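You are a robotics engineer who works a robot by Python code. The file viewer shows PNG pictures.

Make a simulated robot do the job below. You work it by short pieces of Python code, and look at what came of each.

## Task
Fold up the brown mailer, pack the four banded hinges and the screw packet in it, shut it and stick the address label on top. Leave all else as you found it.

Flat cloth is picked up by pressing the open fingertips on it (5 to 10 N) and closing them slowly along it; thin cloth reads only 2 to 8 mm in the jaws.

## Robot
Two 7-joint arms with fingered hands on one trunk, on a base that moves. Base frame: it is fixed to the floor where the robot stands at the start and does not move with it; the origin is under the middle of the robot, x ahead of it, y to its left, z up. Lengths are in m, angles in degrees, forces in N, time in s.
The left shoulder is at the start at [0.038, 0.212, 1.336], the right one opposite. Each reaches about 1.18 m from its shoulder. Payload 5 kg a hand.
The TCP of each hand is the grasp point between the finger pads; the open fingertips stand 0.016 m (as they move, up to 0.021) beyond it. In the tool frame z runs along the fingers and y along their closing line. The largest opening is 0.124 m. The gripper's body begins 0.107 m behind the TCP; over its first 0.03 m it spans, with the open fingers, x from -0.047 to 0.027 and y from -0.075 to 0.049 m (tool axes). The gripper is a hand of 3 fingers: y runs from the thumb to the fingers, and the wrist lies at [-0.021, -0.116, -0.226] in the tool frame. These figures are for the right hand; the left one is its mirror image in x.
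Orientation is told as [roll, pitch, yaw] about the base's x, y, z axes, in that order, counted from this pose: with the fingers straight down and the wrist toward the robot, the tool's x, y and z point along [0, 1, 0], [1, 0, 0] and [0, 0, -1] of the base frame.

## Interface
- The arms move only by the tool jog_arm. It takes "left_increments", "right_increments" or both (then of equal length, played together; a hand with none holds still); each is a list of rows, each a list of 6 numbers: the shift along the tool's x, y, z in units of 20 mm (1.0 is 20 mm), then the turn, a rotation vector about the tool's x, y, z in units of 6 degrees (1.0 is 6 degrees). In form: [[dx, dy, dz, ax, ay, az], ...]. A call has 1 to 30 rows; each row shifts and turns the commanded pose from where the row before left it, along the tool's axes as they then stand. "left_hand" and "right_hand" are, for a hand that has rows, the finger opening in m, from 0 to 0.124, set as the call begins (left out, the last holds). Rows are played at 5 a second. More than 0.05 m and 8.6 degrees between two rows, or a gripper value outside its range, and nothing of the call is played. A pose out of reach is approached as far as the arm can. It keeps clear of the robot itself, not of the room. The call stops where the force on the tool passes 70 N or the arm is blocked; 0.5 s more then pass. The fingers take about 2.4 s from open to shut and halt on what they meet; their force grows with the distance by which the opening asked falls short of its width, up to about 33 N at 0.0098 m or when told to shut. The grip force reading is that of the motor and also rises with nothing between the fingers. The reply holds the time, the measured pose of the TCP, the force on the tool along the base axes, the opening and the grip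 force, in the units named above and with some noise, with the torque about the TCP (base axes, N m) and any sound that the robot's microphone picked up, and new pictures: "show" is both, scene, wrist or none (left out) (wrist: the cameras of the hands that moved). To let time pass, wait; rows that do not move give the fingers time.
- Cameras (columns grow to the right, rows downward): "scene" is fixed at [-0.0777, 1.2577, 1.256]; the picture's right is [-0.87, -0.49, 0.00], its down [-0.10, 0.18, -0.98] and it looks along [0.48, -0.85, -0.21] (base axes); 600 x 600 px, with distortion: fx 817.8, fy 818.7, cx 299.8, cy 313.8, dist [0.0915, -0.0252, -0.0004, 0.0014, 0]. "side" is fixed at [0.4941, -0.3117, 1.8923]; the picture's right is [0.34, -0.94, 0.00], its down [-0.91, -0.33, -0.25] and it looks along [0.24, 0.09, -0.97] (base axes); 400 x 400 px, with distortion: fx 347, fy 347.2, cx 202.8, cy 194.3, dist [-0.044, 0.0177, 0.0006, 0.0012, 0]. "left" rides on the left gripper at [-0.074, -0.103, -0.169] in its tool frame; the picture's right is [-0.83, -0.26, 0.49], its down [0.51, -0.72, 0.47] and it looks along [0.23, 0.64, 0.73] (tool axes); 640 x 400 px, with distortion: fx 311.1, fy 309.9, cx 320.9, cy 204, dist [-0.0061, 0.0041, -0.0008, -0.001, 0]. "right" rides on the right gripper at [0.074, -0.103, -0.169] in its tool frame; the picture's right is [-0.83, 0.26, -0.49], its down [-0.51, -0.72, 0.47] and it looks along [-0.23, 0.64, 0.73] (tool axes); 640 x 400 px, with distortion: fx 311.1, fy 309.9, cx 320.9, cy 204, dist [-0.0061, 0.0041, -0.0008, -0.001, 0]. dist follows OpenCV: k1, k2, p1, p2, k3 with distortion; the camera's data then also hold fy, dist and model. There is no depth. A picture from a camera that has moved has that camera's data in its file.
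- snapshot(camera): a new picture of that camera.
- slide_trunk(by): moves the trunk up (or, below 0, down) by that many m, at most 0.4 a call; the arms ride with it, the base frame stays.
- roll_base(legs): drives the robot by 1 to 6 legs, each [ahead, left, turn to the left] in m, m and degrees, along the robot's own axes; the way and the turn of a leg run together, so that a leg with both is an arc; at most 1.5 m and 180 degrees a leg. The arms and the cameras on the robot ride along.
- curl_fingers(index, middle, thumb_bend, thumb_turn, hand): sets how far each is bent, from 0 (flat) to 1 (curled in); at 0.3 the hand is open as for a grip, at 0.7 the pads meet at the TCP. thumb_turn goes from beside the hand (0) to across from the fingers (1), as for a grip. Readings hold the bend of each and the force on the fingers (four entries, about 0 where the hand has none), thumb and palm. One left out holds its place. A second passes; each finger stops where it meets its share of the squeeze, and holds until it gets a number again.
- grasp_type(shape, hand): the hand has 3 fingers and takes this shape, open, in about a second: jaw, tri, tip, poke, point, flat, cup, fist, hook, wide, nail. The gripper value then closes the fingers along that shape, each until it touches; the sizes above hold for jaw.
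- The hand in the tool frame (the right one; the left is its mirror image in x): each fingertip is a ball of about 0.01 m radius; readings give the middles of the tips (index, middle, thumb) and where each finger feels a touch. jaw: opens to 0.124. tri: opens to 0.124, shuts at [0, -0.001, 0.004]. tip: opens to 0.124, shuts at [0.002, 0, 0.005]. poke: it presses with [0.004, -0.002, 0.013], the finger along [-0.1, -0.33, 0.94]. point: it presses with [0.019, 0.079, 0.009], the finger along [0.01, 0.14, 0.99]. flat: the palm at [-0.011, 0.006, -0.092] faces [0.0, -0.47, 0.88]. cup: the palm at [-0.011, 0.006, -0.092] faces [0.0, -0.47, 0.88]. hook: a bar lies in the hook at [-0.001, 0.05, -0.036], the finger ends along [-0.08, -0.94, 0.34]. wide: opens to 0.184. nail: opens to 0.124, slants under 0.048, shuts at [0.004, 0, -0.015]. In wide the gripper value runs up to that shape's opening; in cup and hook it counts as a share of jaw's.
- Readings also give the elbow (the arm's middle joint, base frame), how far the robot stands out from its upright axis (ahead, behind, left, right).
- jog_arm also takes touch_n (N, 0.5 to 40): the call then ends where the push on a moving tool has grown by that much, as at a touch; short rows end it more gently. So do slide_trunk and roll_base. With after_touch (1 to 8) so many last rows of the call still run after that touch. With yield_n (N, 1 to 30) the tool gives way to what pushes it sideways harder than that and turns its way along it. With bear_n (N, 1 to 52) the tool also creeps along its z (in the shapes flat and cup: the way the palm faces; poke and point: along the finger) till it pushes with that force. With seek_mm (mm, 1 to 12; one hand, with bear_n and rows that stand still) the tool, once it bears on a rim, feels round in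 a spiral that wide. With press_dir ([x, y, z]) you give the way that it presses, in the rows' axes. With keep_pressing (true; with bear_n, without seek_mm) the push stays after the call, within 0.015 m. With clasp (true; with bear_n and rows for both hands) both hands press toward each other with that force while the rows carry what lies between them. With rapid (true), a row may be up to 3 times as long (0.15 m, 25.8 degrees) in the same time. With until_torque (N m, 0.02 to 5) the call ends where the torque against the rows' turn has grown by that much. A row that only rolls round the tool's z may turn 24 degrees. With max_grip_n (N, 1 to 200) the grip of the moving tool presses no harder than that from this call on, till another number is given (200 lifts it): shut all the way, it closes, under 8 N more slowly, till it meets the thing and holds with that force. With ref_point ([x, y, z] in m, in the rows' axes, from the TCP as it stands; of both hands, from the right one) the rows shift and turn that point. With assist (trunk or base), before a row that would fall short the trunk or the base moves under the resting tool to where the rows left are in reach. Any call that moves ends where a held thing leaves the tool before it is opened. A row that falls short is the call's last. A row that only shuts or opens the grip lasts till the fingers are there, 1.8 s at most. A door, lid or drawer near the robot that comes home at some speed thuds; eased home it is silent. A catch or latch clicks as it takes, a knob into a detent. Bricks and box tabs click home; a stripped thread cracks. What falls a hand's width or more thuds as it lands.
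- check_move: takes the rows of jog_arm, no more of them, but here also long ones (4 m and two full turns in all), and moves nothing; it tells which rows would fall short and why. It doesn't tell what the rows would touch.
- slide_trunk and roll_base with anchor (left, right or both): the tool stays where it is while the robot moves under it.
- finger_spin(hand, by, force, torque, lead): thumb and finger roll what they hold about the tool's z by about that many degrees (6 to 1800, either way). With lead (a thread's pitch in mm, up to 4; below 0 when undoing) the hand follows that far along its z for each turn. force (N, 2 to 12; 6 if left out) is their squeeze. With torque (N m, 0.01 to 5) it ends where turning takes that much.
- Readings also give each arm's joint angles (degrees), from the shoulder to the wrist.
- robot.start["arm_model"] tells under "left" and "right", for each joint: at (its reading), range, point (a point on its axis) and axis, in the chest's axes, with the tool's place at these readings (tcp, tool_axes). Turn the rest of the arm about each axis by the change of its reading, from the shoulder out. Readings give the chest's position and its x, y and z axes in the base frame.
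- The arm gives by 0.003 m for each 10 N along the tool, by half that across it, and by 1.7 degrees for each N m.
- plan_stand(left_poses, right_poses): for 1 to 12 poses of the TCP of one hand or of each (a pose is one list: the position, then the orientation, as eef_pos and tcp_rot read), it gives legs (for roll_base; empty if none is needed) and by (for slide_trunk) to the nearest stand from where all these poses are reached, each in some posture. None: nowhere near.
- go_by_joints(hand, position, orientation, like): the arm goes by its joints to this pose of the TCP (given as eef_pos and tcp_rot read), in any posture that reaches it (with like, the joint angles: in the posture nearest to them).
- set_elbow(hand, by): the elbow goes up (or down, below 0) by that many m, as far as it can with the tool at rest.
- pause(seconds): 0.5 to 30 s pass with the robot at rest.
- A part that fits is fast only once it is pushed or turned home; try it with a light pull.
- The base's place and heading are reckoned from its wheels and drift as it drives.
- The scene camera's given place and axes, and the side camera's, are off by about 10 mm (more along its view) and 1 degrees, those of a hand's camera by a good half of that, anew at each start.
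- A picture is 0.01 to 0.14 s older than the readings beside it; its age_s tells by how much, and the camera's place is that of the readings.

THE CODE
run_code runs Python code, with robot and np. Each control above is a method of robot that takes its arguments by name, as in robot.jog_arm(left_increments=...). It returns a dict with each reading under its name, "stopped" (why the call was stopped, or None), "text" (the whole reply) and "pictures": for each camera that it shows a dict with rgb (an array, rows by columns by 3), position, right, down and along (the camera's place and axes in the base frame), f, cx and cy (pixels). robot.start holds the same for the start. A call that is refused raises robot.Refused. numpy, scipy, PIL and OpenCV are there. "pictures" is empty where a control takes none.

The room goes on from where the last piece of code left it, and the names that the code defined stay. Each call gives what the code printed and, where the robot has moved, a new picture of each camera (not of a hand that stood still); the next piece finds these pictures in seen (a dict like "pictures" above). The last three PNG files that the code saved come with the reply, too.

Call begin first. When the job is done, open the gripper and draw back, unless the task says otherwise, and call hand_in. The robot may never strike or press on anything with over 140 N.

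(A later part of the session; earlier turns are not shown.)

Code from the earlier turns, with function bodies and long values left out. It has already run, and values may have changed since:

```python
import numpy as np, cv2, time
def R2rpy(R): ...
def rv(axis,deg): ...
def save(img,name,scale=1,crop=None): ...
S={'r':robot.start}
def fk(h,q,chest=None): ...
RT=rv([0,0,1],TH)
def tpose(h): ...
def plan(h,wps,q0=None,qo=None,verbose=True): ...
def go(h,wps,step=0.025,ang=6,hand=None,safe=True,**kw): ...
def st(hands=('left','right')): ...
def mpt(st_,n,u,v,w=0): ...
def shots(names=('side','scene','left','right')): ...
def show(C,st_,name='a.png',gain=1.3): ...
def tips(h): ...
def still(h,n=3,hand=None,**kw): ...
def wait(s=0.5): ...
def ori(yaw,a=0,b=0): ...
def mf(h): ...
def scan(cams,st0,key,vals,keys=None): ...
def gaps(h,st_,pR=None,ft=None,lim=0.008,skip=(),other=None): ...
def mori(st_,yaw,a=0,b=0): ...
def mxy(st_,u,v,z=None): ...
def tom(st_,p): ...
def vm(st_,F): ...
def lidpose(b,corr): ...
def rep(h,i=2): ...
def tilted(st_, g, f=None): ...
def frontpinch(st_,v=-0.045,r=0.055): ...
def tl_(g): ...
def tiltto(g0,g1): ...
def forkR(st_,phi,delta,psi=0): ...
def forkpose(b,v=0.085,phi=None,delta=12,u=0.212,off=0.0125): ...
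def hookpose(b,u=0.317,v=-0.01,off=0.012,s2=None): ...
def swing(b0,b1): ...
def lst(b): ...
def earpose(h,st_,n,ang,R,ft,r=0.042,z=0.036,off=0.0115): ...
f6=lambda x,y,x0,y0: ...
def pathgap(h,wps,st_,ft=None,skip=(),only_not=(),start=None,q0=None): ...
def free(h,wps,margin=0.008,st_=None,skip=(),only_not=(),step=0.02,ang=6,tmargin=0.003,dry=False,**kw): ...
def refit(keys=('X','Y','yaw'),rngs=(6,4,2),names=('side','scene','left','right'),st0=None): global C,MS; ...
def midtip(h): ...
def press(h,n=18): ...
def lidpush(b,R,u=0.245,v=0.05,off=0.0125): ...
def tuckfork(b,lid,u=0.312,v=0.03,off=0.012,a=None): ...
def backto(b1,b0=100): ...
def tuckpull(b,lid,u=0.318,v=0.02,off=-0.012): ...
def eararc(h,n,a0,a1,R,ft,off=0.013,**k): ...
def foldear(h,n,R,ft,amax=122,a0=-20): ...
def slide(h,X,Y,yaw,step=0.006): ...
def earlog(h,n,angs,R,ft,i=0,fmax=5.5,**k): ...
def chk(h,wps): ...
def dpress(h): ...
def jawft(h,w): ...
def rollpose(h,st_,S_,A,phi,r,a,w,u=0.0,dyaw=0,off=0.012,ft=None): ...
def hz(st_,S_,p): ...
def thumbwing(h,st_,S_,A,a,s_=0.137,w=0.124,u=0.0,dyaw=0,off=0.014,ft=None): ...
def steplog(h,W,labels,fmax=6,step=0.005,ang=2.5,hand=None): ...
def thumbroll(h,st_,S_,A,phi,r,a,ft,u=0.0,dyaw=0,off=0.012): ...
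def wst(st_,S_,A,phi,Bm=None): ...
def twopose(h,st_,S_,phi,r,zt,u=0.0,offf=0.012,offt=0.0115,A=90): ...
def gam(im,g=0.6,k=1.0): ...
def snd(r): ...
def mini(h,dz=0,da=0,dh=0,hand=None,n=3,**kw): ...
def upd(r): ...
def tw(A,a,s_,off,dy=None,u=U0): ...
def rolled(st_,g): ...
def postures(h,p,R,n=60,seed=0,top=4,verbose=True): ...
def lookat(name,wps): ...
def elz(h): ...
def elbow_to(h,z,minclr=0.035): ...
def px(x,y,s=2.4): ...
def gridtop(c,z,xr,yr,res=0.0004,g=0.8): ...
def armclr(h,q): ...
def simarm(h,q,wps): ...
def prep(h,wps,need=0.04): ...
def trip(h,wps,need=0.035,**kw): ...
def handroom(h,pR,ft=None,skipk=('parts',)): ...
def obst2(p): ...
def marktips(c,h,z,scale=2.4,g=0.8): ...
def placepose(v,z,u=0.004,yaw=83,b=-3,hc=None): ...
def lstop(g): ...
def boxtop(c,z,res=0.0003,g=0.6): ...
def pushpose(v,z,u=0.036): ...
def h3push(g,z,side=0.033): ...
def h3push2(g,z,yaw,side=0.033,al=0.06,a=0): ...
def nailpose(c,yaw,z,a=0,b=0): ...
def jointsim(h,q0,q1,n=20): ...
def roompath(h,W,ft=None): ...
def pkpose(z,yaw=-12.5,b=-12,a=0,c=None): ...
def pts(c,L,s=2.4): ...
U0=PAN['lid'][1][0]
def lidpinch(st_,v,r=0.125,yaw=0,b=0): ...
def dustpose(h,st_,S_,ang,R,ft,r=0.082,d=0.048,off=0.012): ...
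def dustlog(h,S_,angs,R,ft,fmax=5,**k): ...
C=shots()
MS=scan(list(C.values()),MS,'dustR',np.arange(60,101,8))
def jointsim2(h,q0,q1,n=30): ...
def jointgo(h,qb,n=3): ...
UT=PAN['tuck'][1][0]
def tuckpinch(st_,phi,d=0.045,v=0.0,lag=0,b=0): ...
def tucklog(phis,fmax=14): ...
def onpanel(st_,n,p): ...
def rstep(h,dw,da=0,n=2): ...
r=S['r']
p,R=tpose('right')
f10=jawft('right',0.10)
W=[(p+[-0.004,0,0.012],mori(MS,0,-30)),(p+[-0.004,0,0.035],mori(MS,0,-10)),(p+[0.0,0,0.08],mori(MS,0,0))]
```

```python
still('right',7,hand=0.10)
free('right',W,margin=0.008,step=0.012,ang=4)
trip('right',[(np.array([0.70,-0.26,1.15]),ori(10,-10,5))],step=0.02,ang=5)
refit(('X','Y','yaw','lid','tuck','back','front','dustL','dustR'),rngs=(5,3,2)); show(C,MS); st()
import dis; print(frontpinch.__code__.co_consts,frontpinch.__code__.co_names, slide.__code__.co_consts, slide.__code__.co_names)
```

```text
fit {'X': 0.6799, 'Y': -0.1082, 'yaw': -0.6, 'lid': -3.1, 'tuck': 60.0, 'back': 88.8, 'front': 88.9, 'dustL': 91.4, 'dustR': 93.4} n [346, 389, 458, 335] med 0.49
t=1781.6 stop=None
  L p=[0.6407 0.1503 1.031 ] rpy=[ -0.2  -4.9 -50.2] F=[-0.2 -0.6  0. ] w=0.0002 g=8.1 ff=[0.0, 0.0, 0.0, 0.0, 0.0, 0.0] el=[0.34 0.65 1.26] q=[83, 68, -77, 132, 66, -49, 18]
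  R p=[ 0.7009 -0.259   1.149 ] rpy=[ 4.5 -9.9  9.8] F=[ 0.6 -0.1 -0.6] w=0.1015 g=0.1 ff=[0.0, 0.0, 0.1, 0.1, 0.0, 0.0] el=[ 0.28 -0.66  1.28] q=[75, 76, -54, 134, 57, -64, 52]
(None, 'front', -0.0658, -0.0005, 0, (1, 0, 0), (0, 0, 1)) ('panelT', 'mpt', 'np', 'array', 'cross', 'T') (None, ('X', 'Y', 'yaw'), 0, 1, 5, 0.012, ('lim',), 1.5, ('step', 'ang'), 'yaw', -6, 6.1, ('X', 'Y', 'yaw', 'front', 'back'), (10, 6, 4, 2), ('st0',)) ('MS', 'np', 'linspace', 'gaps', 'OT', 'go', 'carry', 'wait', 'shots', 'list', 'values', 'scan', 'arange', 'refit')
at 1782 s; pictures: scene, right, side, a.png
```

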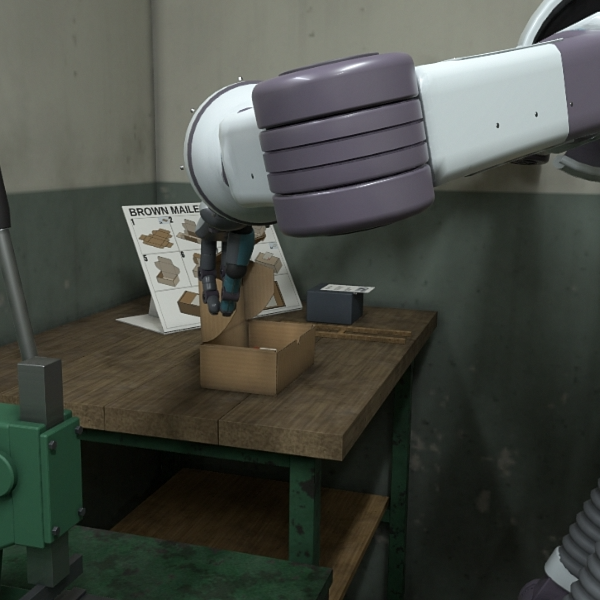

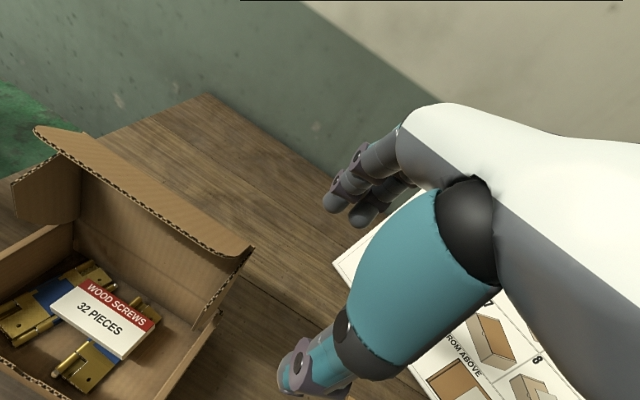

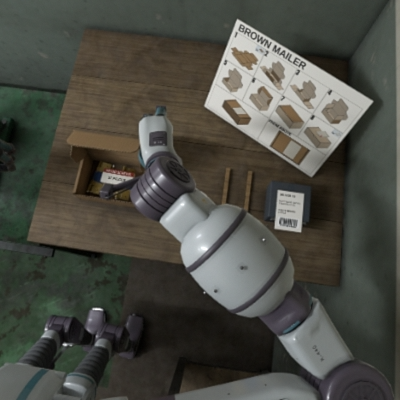

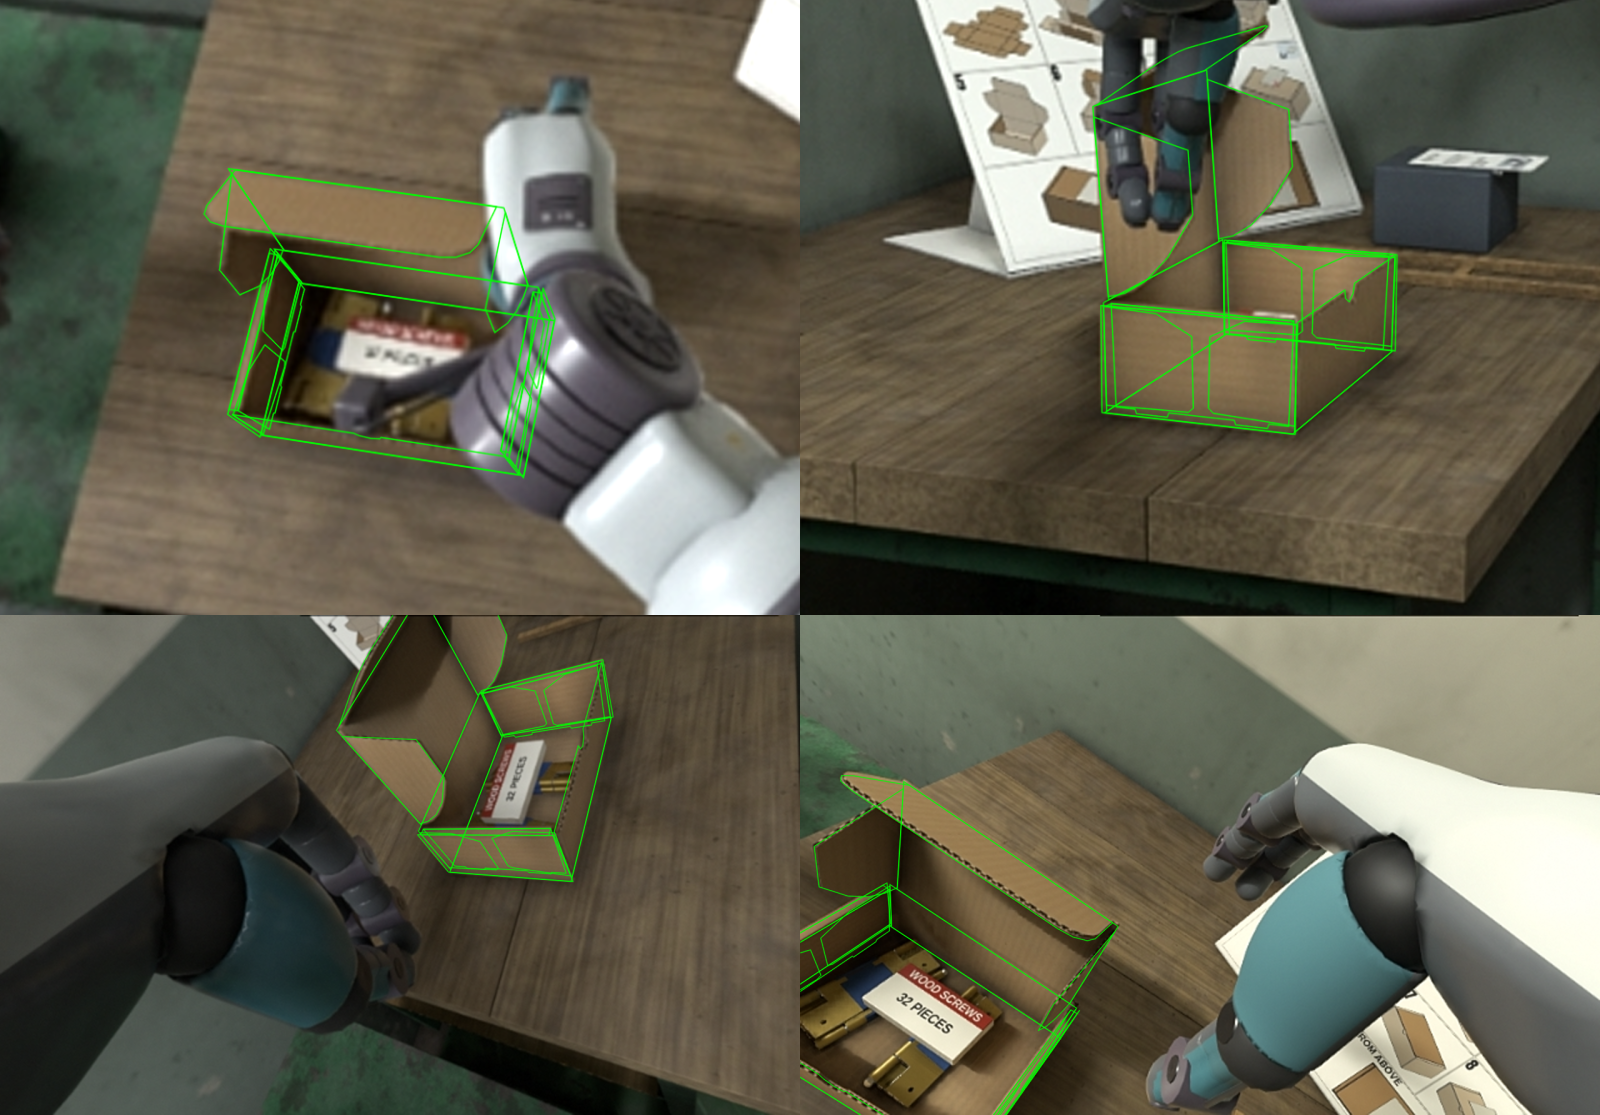

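```python
def cst(st_,al,phi): return {**st_,'lid':180-st_['back']-al,'tuck':phi}
def lidfing(h,st_,al,a,w,rf=0.10,v=0.0,off=0.012,b=0,ft=None):
    R=mori(st_,0,a,b); ft=jawft(h,w) if ft is None else ft
    return mpt(cst(st_,al,0),'lid',U0+rf,v,-off)-R@((ft[0]+ft[1])/2),R
def closepose(h,st_,al,phi,rf=0.10,dt=0.047,v=0.0,offf=0.012,offt=0.012):
    s2=cst(st_,al,phi); pf=mpt(s2,'lid',U0+rf,v,-offf); pt=mpt(s2,'tuck',UT+dt,v,-offt); d=pf-pt
    w=max(np.linalg.norm(d)-0.0205,0); ft=jawft(h,w); e=(ft[0]+ft[1])/2-ft[2]
    a=-np.degrees(np.arctan2(d[2],np.linalg.norm(d[:2])))-np.degrees(np.arctan2(e[2],e[1])); R=mori(st_,0,a)
    return (pt-R@ft[2],R),round(float(w),4),round(float(a),1)
for al,ph in ((40,60),(39,75),(38,90),(38,108),(32,108),(26,108)):
    pR,w,a=closepose('right',MS,al,ph); s2=cst(MS,al,ph)
    print(al,ph,w,a,'tip',np.round(tom(MS,mpt(s2,'tuck',0.334,0)),4),gaps('right',s2,pR,ft=jawft('right',w),lim=0.006))
for X in (0.68,0.74,0.78,0.82):
    M2={**MS,'X':X}; W=[lidfing('right',M2,110,5,0.11,rf=0.17)]+[lidfing('right',M2,al,3,0.11) for al in (98,80,60,40)]+[closepose('right',M2,al,ph)[0] for al,ph in ((40,60),(38,90),(38,108),(26,108))]+[lidfing('right',M2,al,-15,0.08,rf=0.11) for al in (12,0)]
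    print(X,end=' '); plan('right',W)
```

```text
40 60 0.057 1.5 tip [-0.0933  0.      0.1351] {'lid': ('idxtip', 0), 'tuck': ('thbtip', 0)}
39 75 0.0545 -8.9 tip [-0.086  0.     0.117] {'lid': ('idxtip', 0), 'tuck': ('thbtip', 0)}
38 90 0.0508 -19.5 tip [-0.0745 -0.      0.1019] {'lid': ('idxtip', 0), 'tuck': ('thbtip', 0)}
38 108 0.0448 -31.4 tip [-0.0563 -0.      0.0918] {'lid': ('idxtip', 0), 'tuck': ('thbtip', 0)}
32 108 0.0448 -37.4 tip [-0.0573  0.      0.0788] {'lid': ('idxtip', 0), 'tuck': ('thbtip', 0)}
26 108 0.0448 -43.4 tip [-0.0569 -0.      0.0657] {'front': ('thbtip', 5), 'lid': ('idxtip', 0), 'tuck': ('thbtip', 0)}
0.68 plan right: err 0.0187 room 0.079 ('upper', 'rack') other 0.142 ('cam', 'palm') jmarg 0(j4) q=[36, 46, -55, 144, -6, -90, 67] elbow=[ 0.28 -0.53  1.01]
0.74 plan right: err 0.0002 room 0.080 ('upper', 'rack') other 0.139 ('cam', 'palm') jmarg 6(j4) q=[61, 51, -76, 137, 3, -86, 82] elbow=[ 0.38 -0.55  1.11]
0.78 plan right: err 0.0002 room 0.079 ('upper', 'rack') other 0.131 ('cam', 'palm') jmarg 11(j4) q=[63, 50, -74, 132, 6, -83, 80] elbow=[ 0.39 -0.55  1.11]
0.82 plan right: err 0.0002 room 0.079 ('upper', 'rack') other 0.127 ('cam', 'palm') jmarg 14(j4) q=[64, 48, -73, 127, 8, -80, 78] elbow=[ 0.4  -0.54  1.11]
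at 1782 s; pictures: none, as the robot has not moved
```

```python
still('left',9,hand=0.10); wait(0.6); fl=np.array(S['r']['left_fingertips']); print(fl)
def frontpush(st_,du=0.0,z=0.045,b=14):
    best=None
    for y in np.arange(-105,-75,0.25):
        R=mori(st_,y,0,b); q=fl@R.T@rv([0,0,1],st_['yaw']); e=abs(max(q[0,0],q[1,0])-q[2,0])
        if best is None or e<best[0]: best=(e,R,y)
    R=best[1]; return mxy(st_,-0.0658-0.0125+du,0.005,z)-R@((fl[1]+fl[2])/2),R
for b in (14,-14):
    pR=frontpush(MS,b=b); print(b,np.round(R2rpy(pR[1]),1),np.round([tom(MS,t) for t in fl@pR[1].T+pR[0]],3).tolist(),'wrist',np.round(tom(MS,pR[0]+pR[1]@[0.021,-0.116,-0.226]),3),gaps('left',MS,pR,lim=0.012))
    plan('left',[(frontpush(MS,-0.03,0.12,b)[0],pR[1]),frontpush(MS,-0.015,b=b),frontpush(MS,0.10,b=b)])
```

```text
[[-0.0083  0.0602  0.0045]
 [ 0.0163  0.0587  0.0055]
 [-0.0004 -0.0603  0.0036]]
14 [ 14.   -0.  -98.6] [[-0.102, -0.053, 0.041], [-0.078, -0.055, 0.046], [-0.078, 0.065, 0.044]] wrist [-0.105  0.125  0.272] {'front': ('thbtip', 0)}
plan left: err 0.0000 room 0.089 ('elbow', 'press') other 0.182 ('wrist', 'cam') jmarg 11(j4) q=[85, 31, -91, 106, 73, -45, -29] elbow=[0.54 0.43 1.18]
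-14 [-14.   -0.  -98.1] [[-0.102, -0.053, 0.049], [-0.078, -0.055, 0.042], [-0.078, 0.065, 0.048]] wrist [0.005 0.11  0.266] {'front': ('mid1', -9), 'tuck': ('wrist', -18)}
plan left: err 0.0000 room 0.071 ('elbow', 'press') other 0.184 ('palm', 'palm') jmarg 13(j4) q=[83, 24, -83, 88, 102, -65, -39] elbow=[0.56 0.38 1.16]
at 1785 s; pictures: scene, left, side
```

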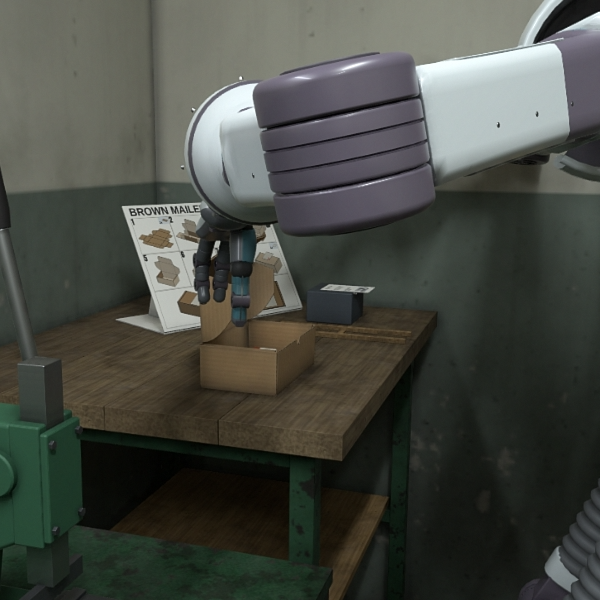

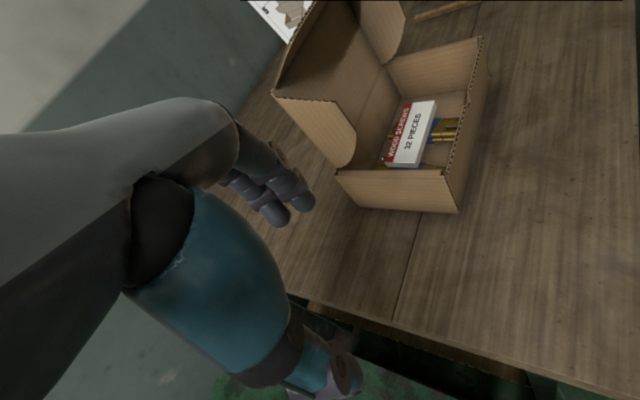

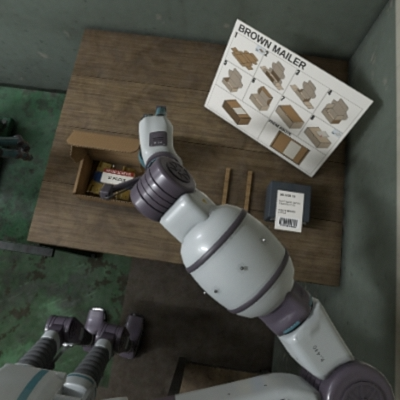

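```python
pR=frontpush(MS,-0.02)
trip('left',[(frontpush(MS,-0.035,0.13)[0],pR[1]),pR],margin=0.006,step=0.02,ang=5)
r=go('left',[frontpush(MS,0.10)],step=0.005,touch_n=7); print(np.round(mf('left'),1))
p,R=tpose('left'); r=go('left',[(p+[-0.025,0,0.0],R)],step=0.008)
C=shots(); MS=scan(list(C.values()),{**MS,'X':MS['X']+0.10},'X',np.arange(0.765,0.795,0.004))
refit(('X','Y','yaw','lid','tuck','back','front','dustL','dustR'),rngs=(8,5,3,2)); show(C,MS); st()
```

```text
[-1.7 -0.7  1.3]
scan X best 0.781 [0, 65, 196, 286, 299, 260, 101, 18]
fit {'X': 0.7791, 'Y': -0.111, 'yaw': -1.8, 'lid': -2.9, 'tuck': 61.8, 'back': 88.5, 'front': 89.0, 'dustL': 92.8, 'dustR': 93.5} n [297, 367, 53, 452] med 0.48
t=1796.5 stop=None
  L p=[ 0.6675 -0.0996  0.9015] rpy=[ 14.   -0.2 -98.2] F=[-0.5 -0.3 -0.3] w=0.1015 g=0.0 ff=[0.0, 0.0, 0.1, 0.0, 0.0, 0.1] el=[0.54 0.45 1.17] q=[84, 32, -90, 110, 69, -46, -25]
  R p=[ 0.7005 -0.2592  1.1496] rpy=[ 4.4 -9.9  9.7] F=[0.2 0.1 0.6] w=0.1015 g=0.0 ff=[0.0, 0.0, 0.0, 0.0, 0.0, 0.0] el=[ 0.28 -0.66  1.28] q=[75, 76, -54, 133, 57, -64, 52]
at 1797 s; pictures: scene, left, side, a.png
```

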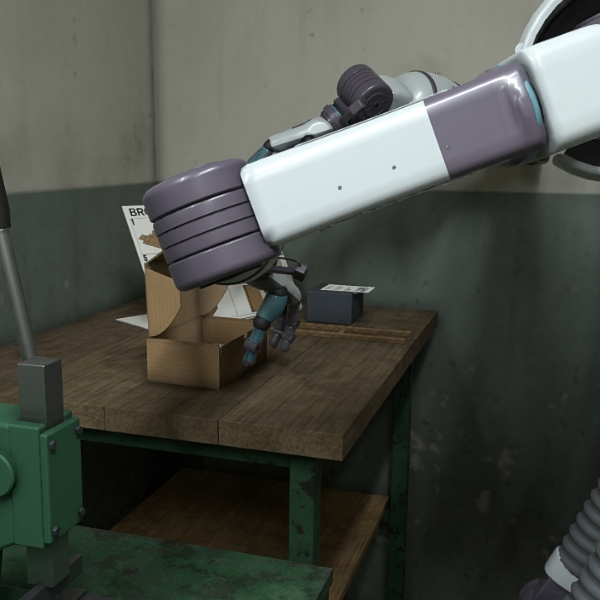

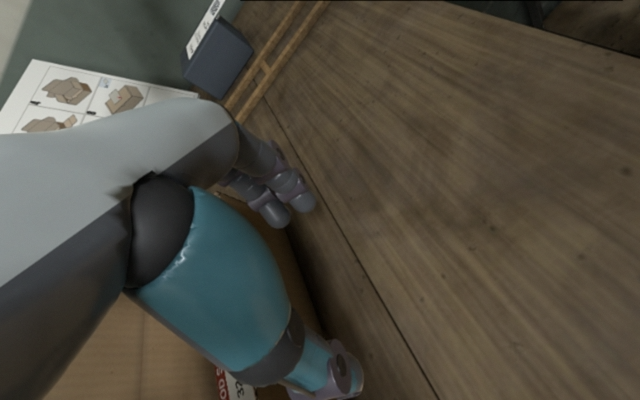

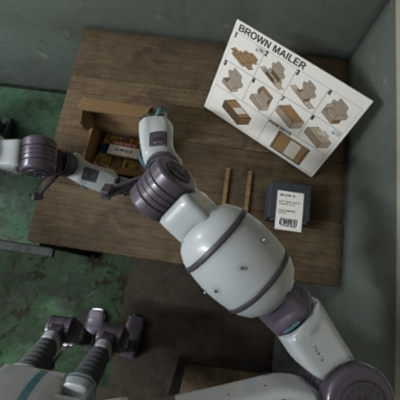

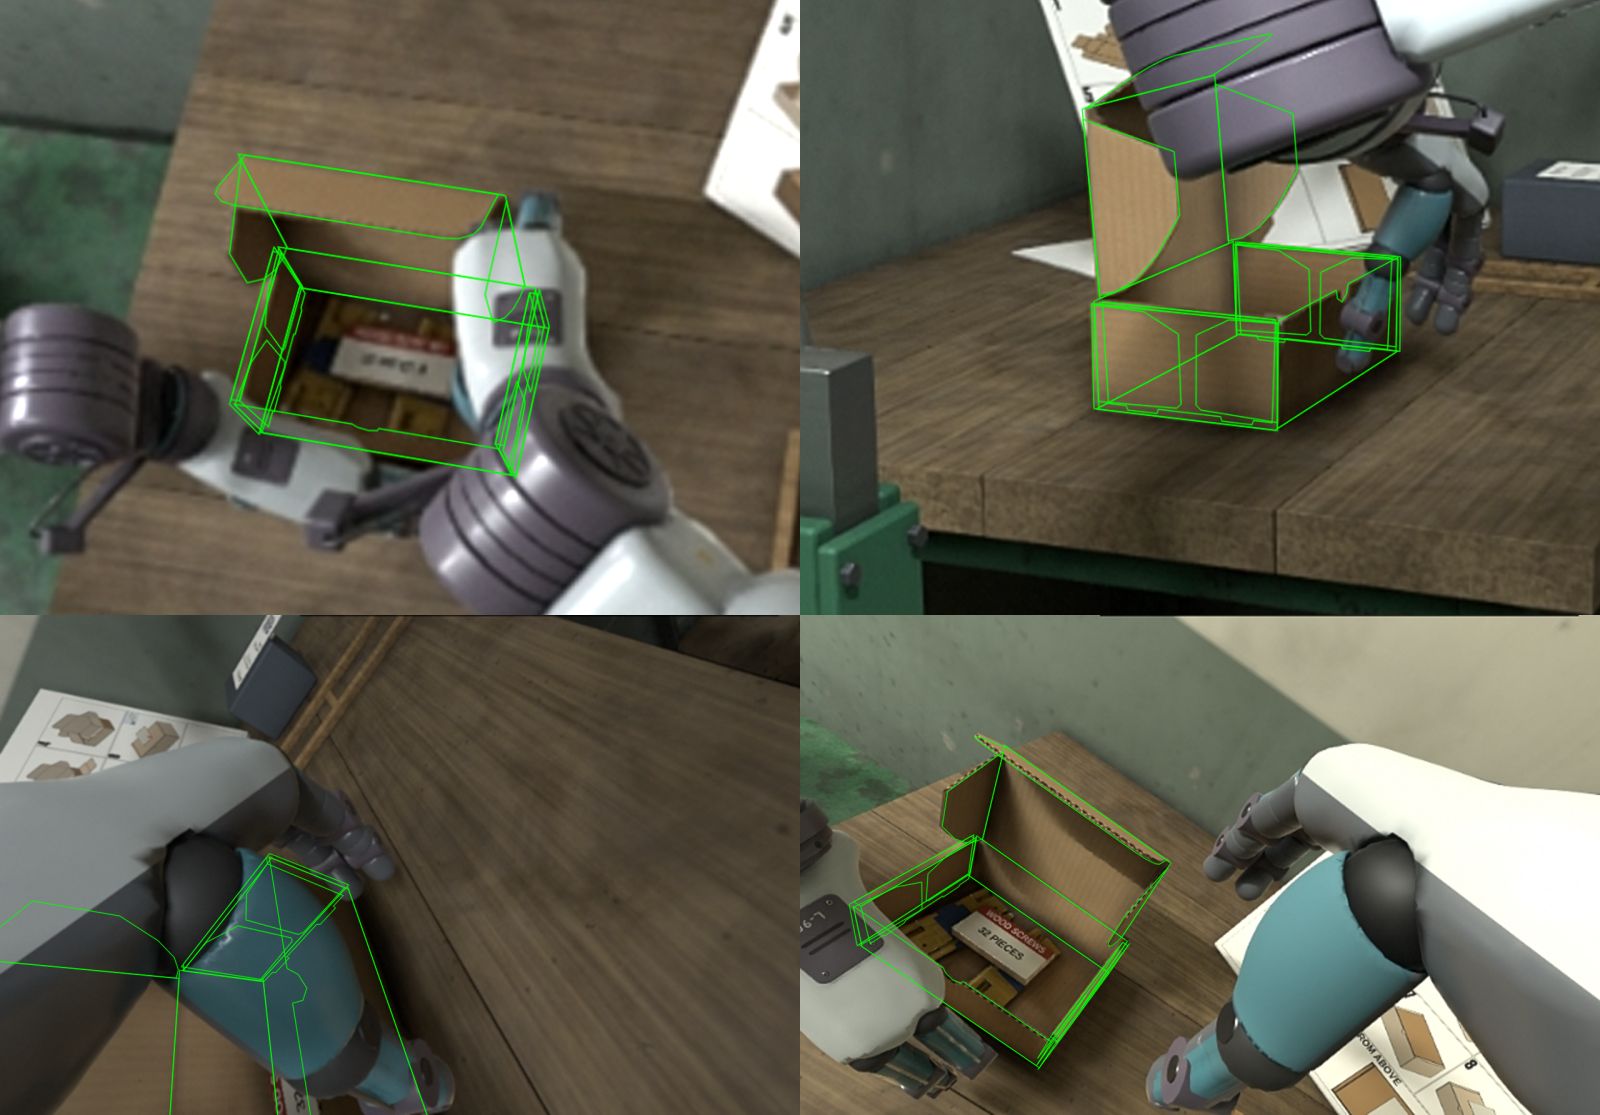

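```python
p,R=tpose('left')
trip('left',[(p+[-0.01,0.03,0.09],R),(np.array([0.66,0.08,1.02]),ori(-65,-5,5)),(np.array([0.755,0.12,1.0]),ori(-48,-5,0))],margin=0.006,step=0.02,ang=5)
still('left',9,hand=0.0,max_grip_n=8)
still('right',3,hand=0.11)
al0=180-MS['back']-MS['lid']
W=[lidfing('right',MS,al0+7,3,0.11,rf=0.21),lidfing('right',MS,al0+7,3,0.11,rf=0.10)]
W=[(W[0][0]+[-0.04,-0.05,0.02],W[0][1])]+W
trip('right',W,margin=0.006,step=0.02,ang=5)
refit(('X','Y','yaw','lid','tuck','dustL','dustR'),rngs=(5,3,2)); show(C,MS); st(); ftr=np.array(S['r']['right_fingertips']); print(ftr)
for al in (90,75,60,50,42): print(al,gaps('right',cst(MS,al,MS['tuck']),lidfing('right',MS,al,3,0.11,ft=ftr),lim=0.02))
```

```text
fit {'X': 0.7791, 'Y': -0.1112, 'yaw': -2.0, 'lid': -3.0, 'tuck': 60.8, 'dustL': 91.9, 'dustR': 97.2} n [145, 383, 457, 273] med 0.52
t=1815.2 stop=None
  L p=[0.7552 0.1172 0.9995] rpy=[ -0.1  -5.1 -48.1] F=[-0.4 -0.2  0.3] w=0.0000 g=7.3 ff=[0.1, 0.0, 0.1, 0.1, 0.1, 0.0] el=[0.42 0.59 1.24] q=[85, 56, -80, 116, 66, -47, 15]
  R p=[ 0.8147 -0.1088  1.0311] rpy=[-0.1  2.7 -2.1] F=[ 0.6 -0.1 -0.1] w=0.1109 g=0.0 ff=[0.0, 0.0, 0.0, 0.0, 0.0, 0.1] el=[ 0.49 -0.5   1.18] q=[80, 42, -67, 112, 43, -86, 64]
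[[ 0.0091  0.0636  0.0047]
 [-0.0155  0.0658  0.0052]
 [ 0.0003 -0.0664  0.0038]]
90 {'lid': ('idxtip', -1), 'tuck': ('idx1', 2)}
75 {'lid': ('idxtip', -1), 'tuck': ('idx1', 10)}
60 {'lid': ('idxtip', -1), 'tuck': ('idx1', 18)}
50 {'lid': ('idxtip', -1), 'tuck': ('idx2', 19)}
42 {'lid': ('idxtip', 0), 'tuck': ('idxtip', 19)}
at 1815 s; pictures: scene, right, left, side, a.png
```

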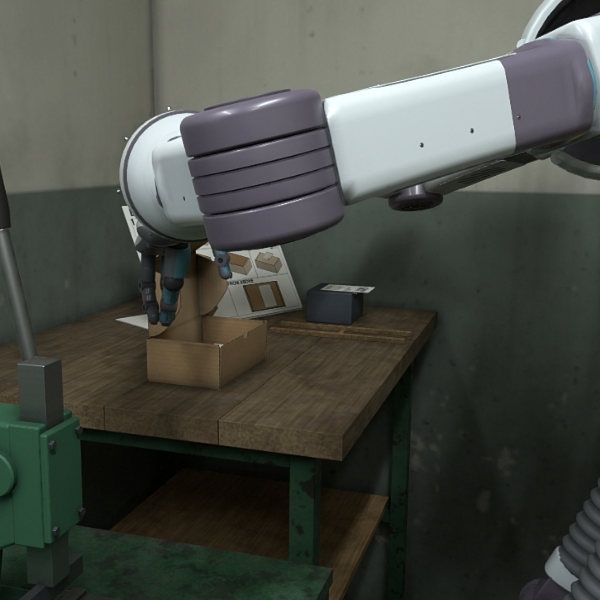

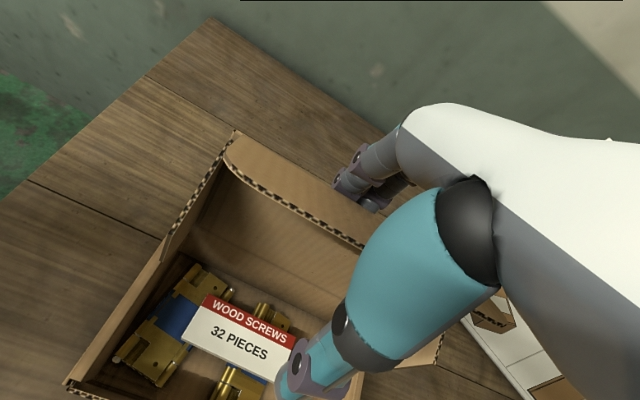

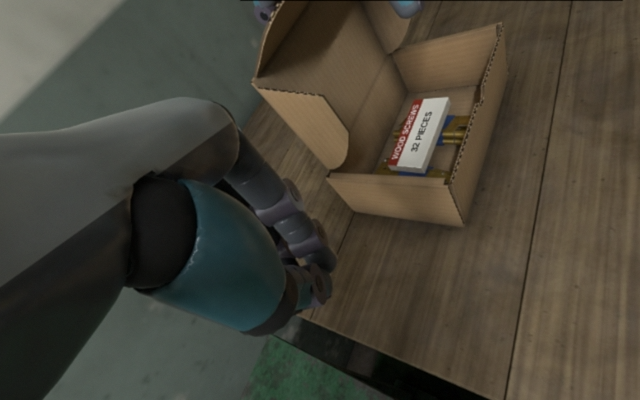

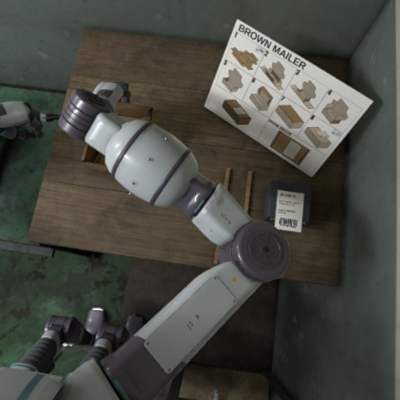

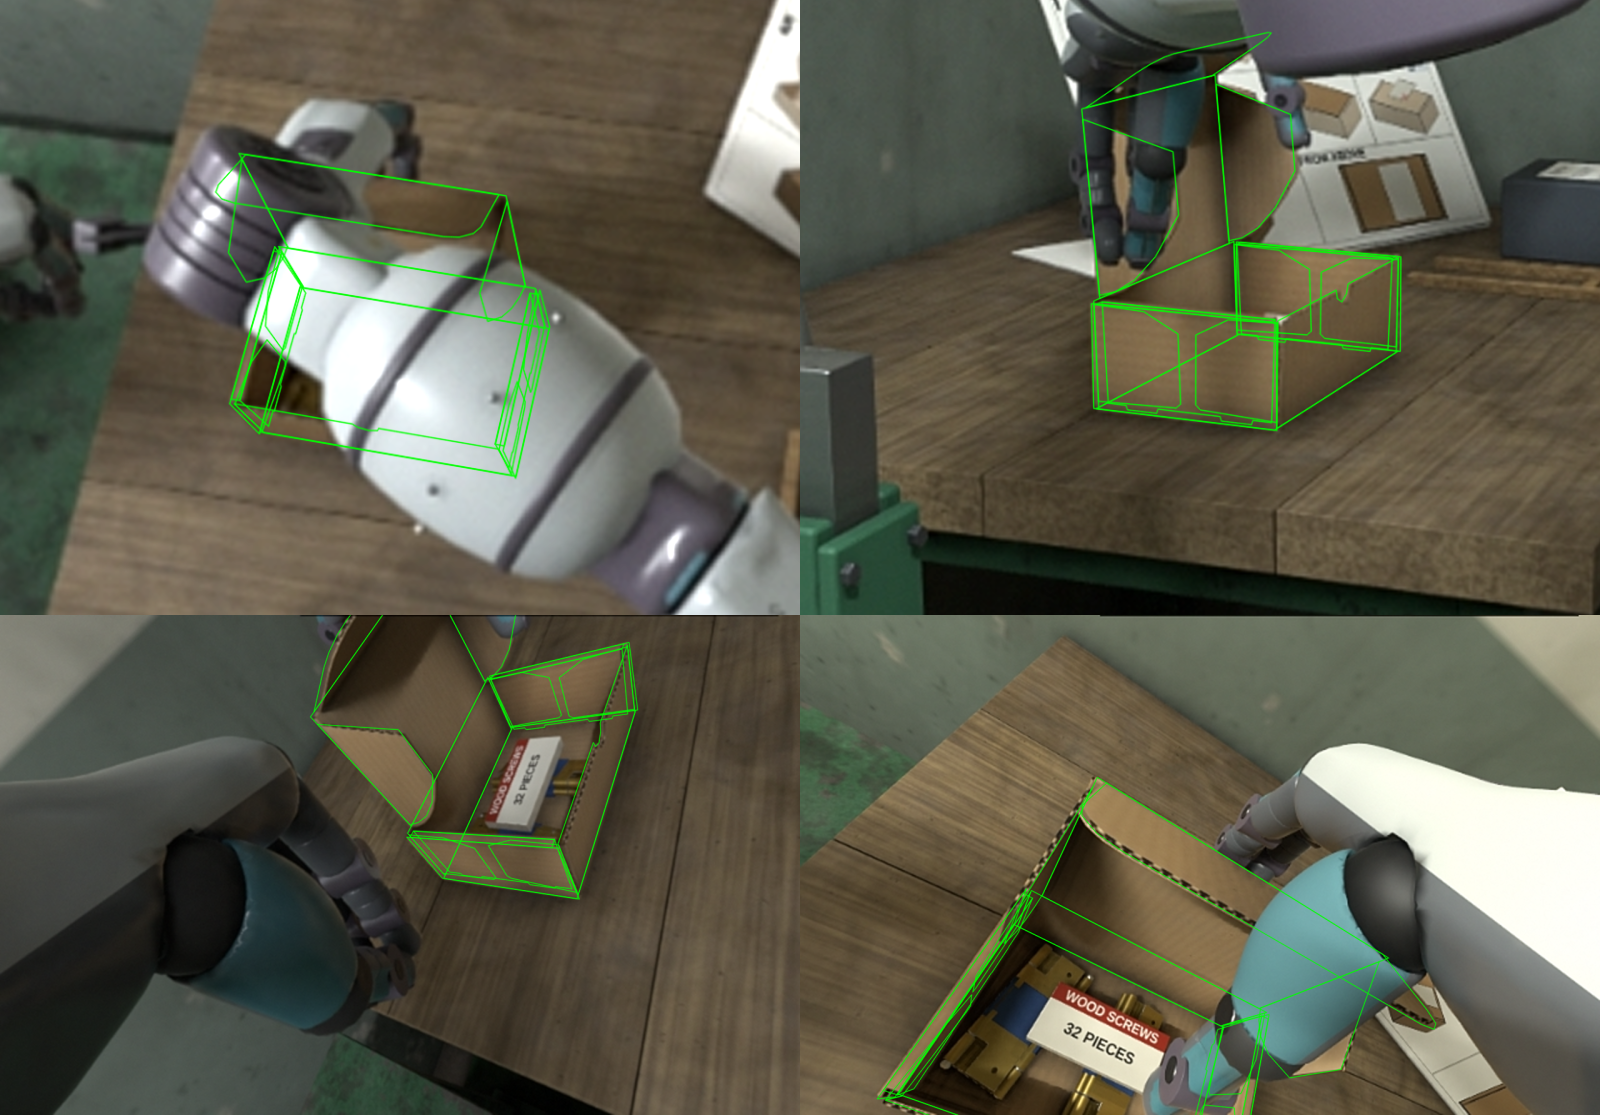

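```python
free('right',[lidfing('right',MS,al0+5,3,0.11,rf=0.113,ft=ftr)],margin=0.002,step=0.006)
def lidlog(seq,a=3,fmax=6):
    for al,rf in seq:
        r=go('right',[lidfing('right',MS,al,a,0.11,rf=rf,ft=ftr)],step=0.005,safe=False); F=mf('right')
        print(al,np.round(vm(MS,F),1),S['r']['right_finger forces'])
        if r['stopped'] or np.linalg.norm(F)>fmax: print('halt'); return False
    return True
lidlog([(92,0.113),(86,0.111),(80,0.109),(73,0.107),(66,0.105),(60,0.104)])
refit(('X','Y','yaw','lid','tuck','dustL','dustR','back'),rngs=(10,6,4,2),st0=cst(MS,60,60)); show(C,MS)
```

```text
92 [ 0.8 -0.8  0.1] [0.4, 0.2, 0.0, 0.1, 0.0, 0.0]
86 [ 0.7 -0.9  0.2] [0.4, 0.4, 0.1, 0.1, 0.0, 0.0]
80 [ 1.4 -0.5  0.9] [0.2, 0.6, 0.0, 0.0, 0.1, 0.0]
73 [1.4 0.2 0.7] [0.8, 1.0, 0.1, 0.1, 0.0, 0.1]
66 [ 1.5 -0.3  0.6] [0.7, 1.4, 0.0, 0.0, 0.1, 0.0]
60 [1.8 0.1 2. ] [1.1, 1.3, 0.1, 0.1, 0.0, 0.1]
fit {'X': 0.7797, 'Y': -0.1113, 'yaw': -1.7, 'lid': 25.4, 'tuck': 59.5, 'dustL': 89.6, 'dustR': 91.6, 'back': 91.7} n [150, 378, 408, 223] med 0.52
at 1823 s; pictures: scene, right, side, a.png
```

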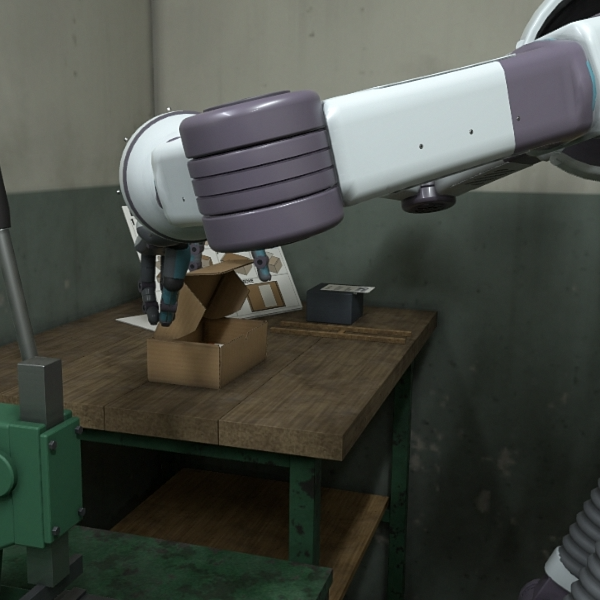

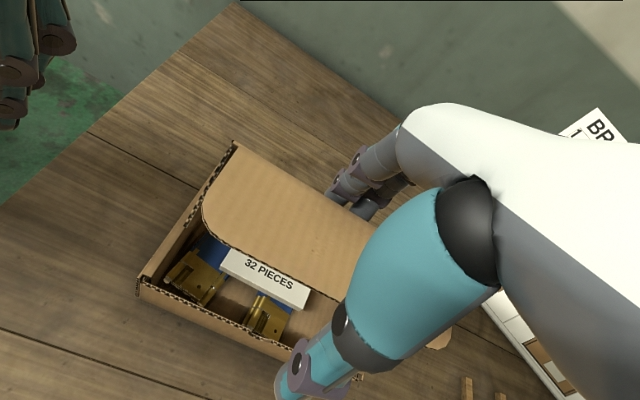

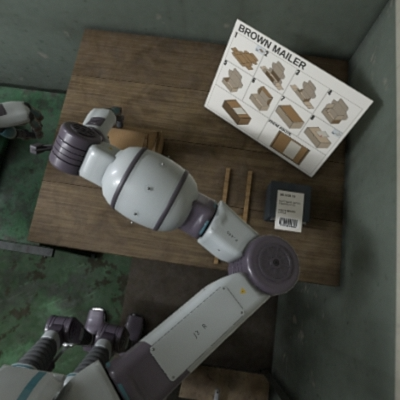

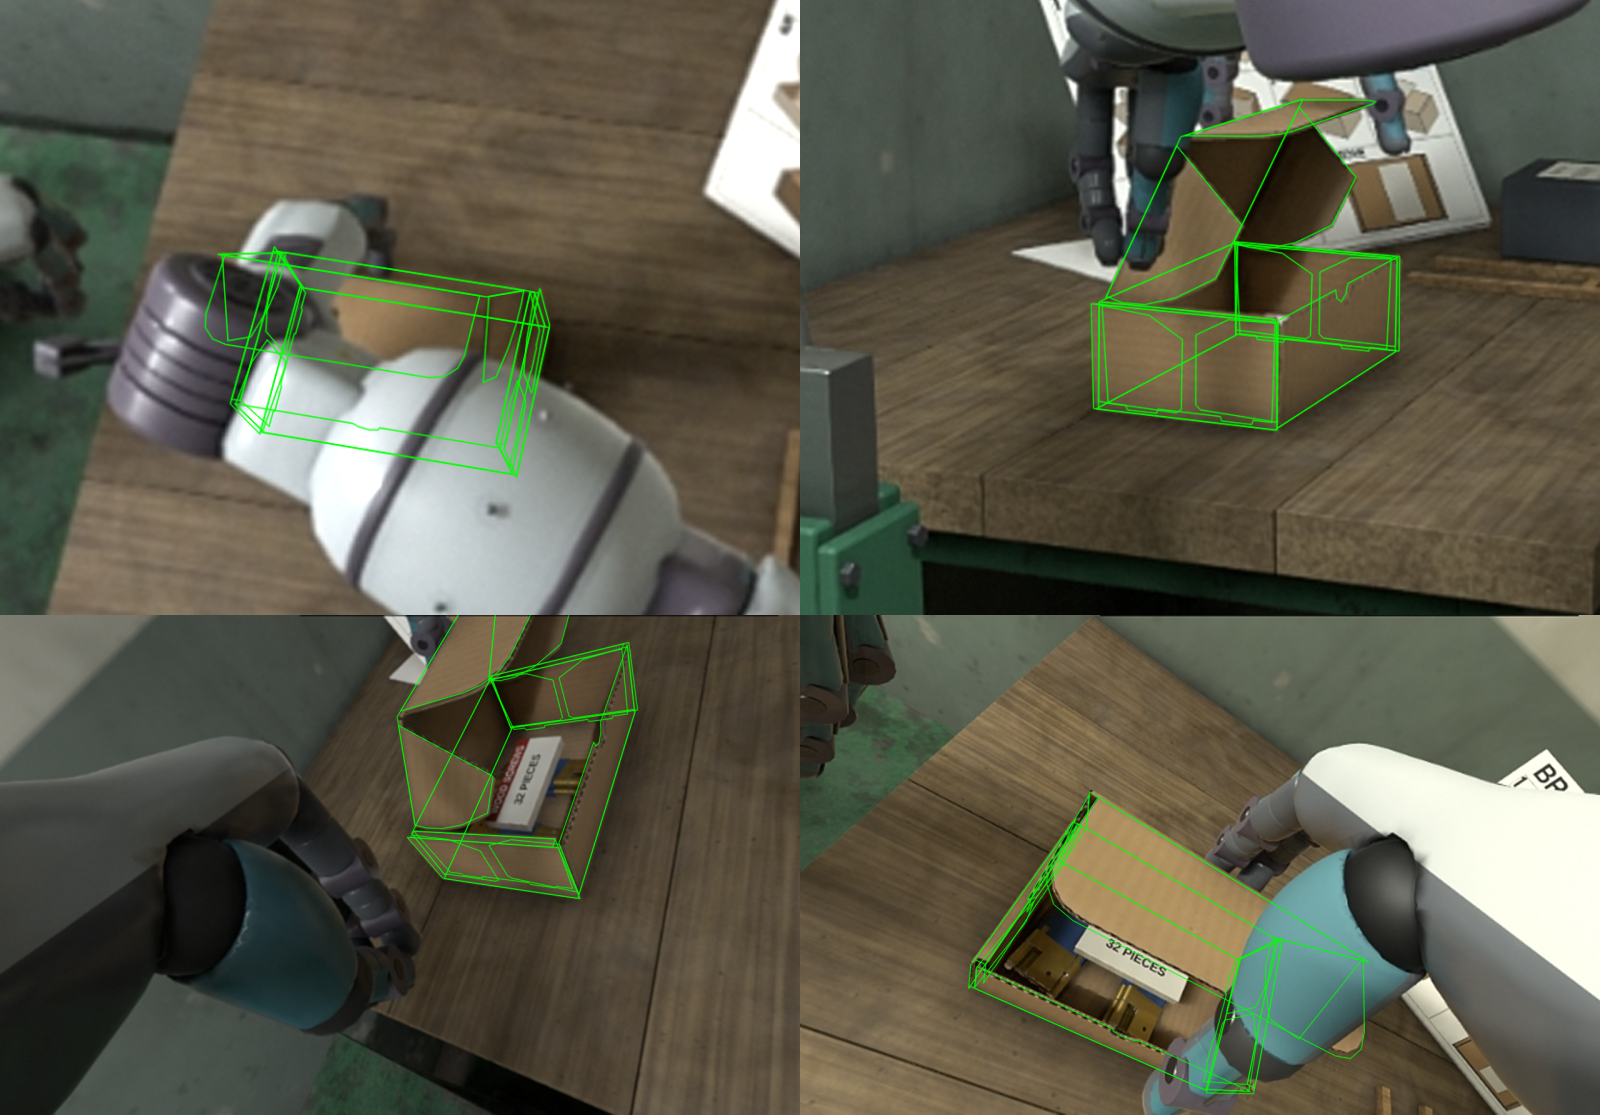

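```python
MS['back']=91.0
lidlog([(56,0.103),(52,0.102),(48,0.101),(44,0.10),(40,0.10)],fmax=5)
refit(('X','Y','yaw','lid','tuck','dustL','dustR'),rngs=(8,5,3,2),st0=cst(MS,41,60)); show(C,MS)
save(gam(C['left']['rgb'][:280,260:600],0.7),'b.png',4)
print('tips on lid',np.round([onpanel(MS,'lid',t)-[U0,0,0] for t in tips('right')],4))
```

```text
56 [ 1.4 -1.   1.6] [1.3, 0.9, 0.0, 0.0, 0.0, 0.1]
52 [1.9 0.2 2.8] [1.3, 1.1, 0.0, 0.1, 0.0, 0.1]
48 [0.7 0.7 1.9] [1.8, 0.5, 0.0, 0.0, 0.0, 0.0]
44 [ 2.1 -0.9  1. ] [1.6, 0.8, 0.0, 0.0, 0.0, 0.0]
40 [1.5 0.3 1. ] [1.4, 0.8, 0.0, 0.0, 0.1, 0.1]
fit {'X': 0.7729, 'Y': -0.1106, 'yaw': -3.0, 'lid': 43.6, 'tuck': 58.8, 'dustL': 91.1, 'dustR': 91.3} n [171, 341, 307, 245] med 0.45
tips on lid [[ 0.0965  0.013  -0.0085]
 [ 0.0959 -0.0116 -0.0097]
 [ 0.1937  0.0001  0.0787]]
at 1827 s; pictures: scene, right, side, a.png, b.png
```

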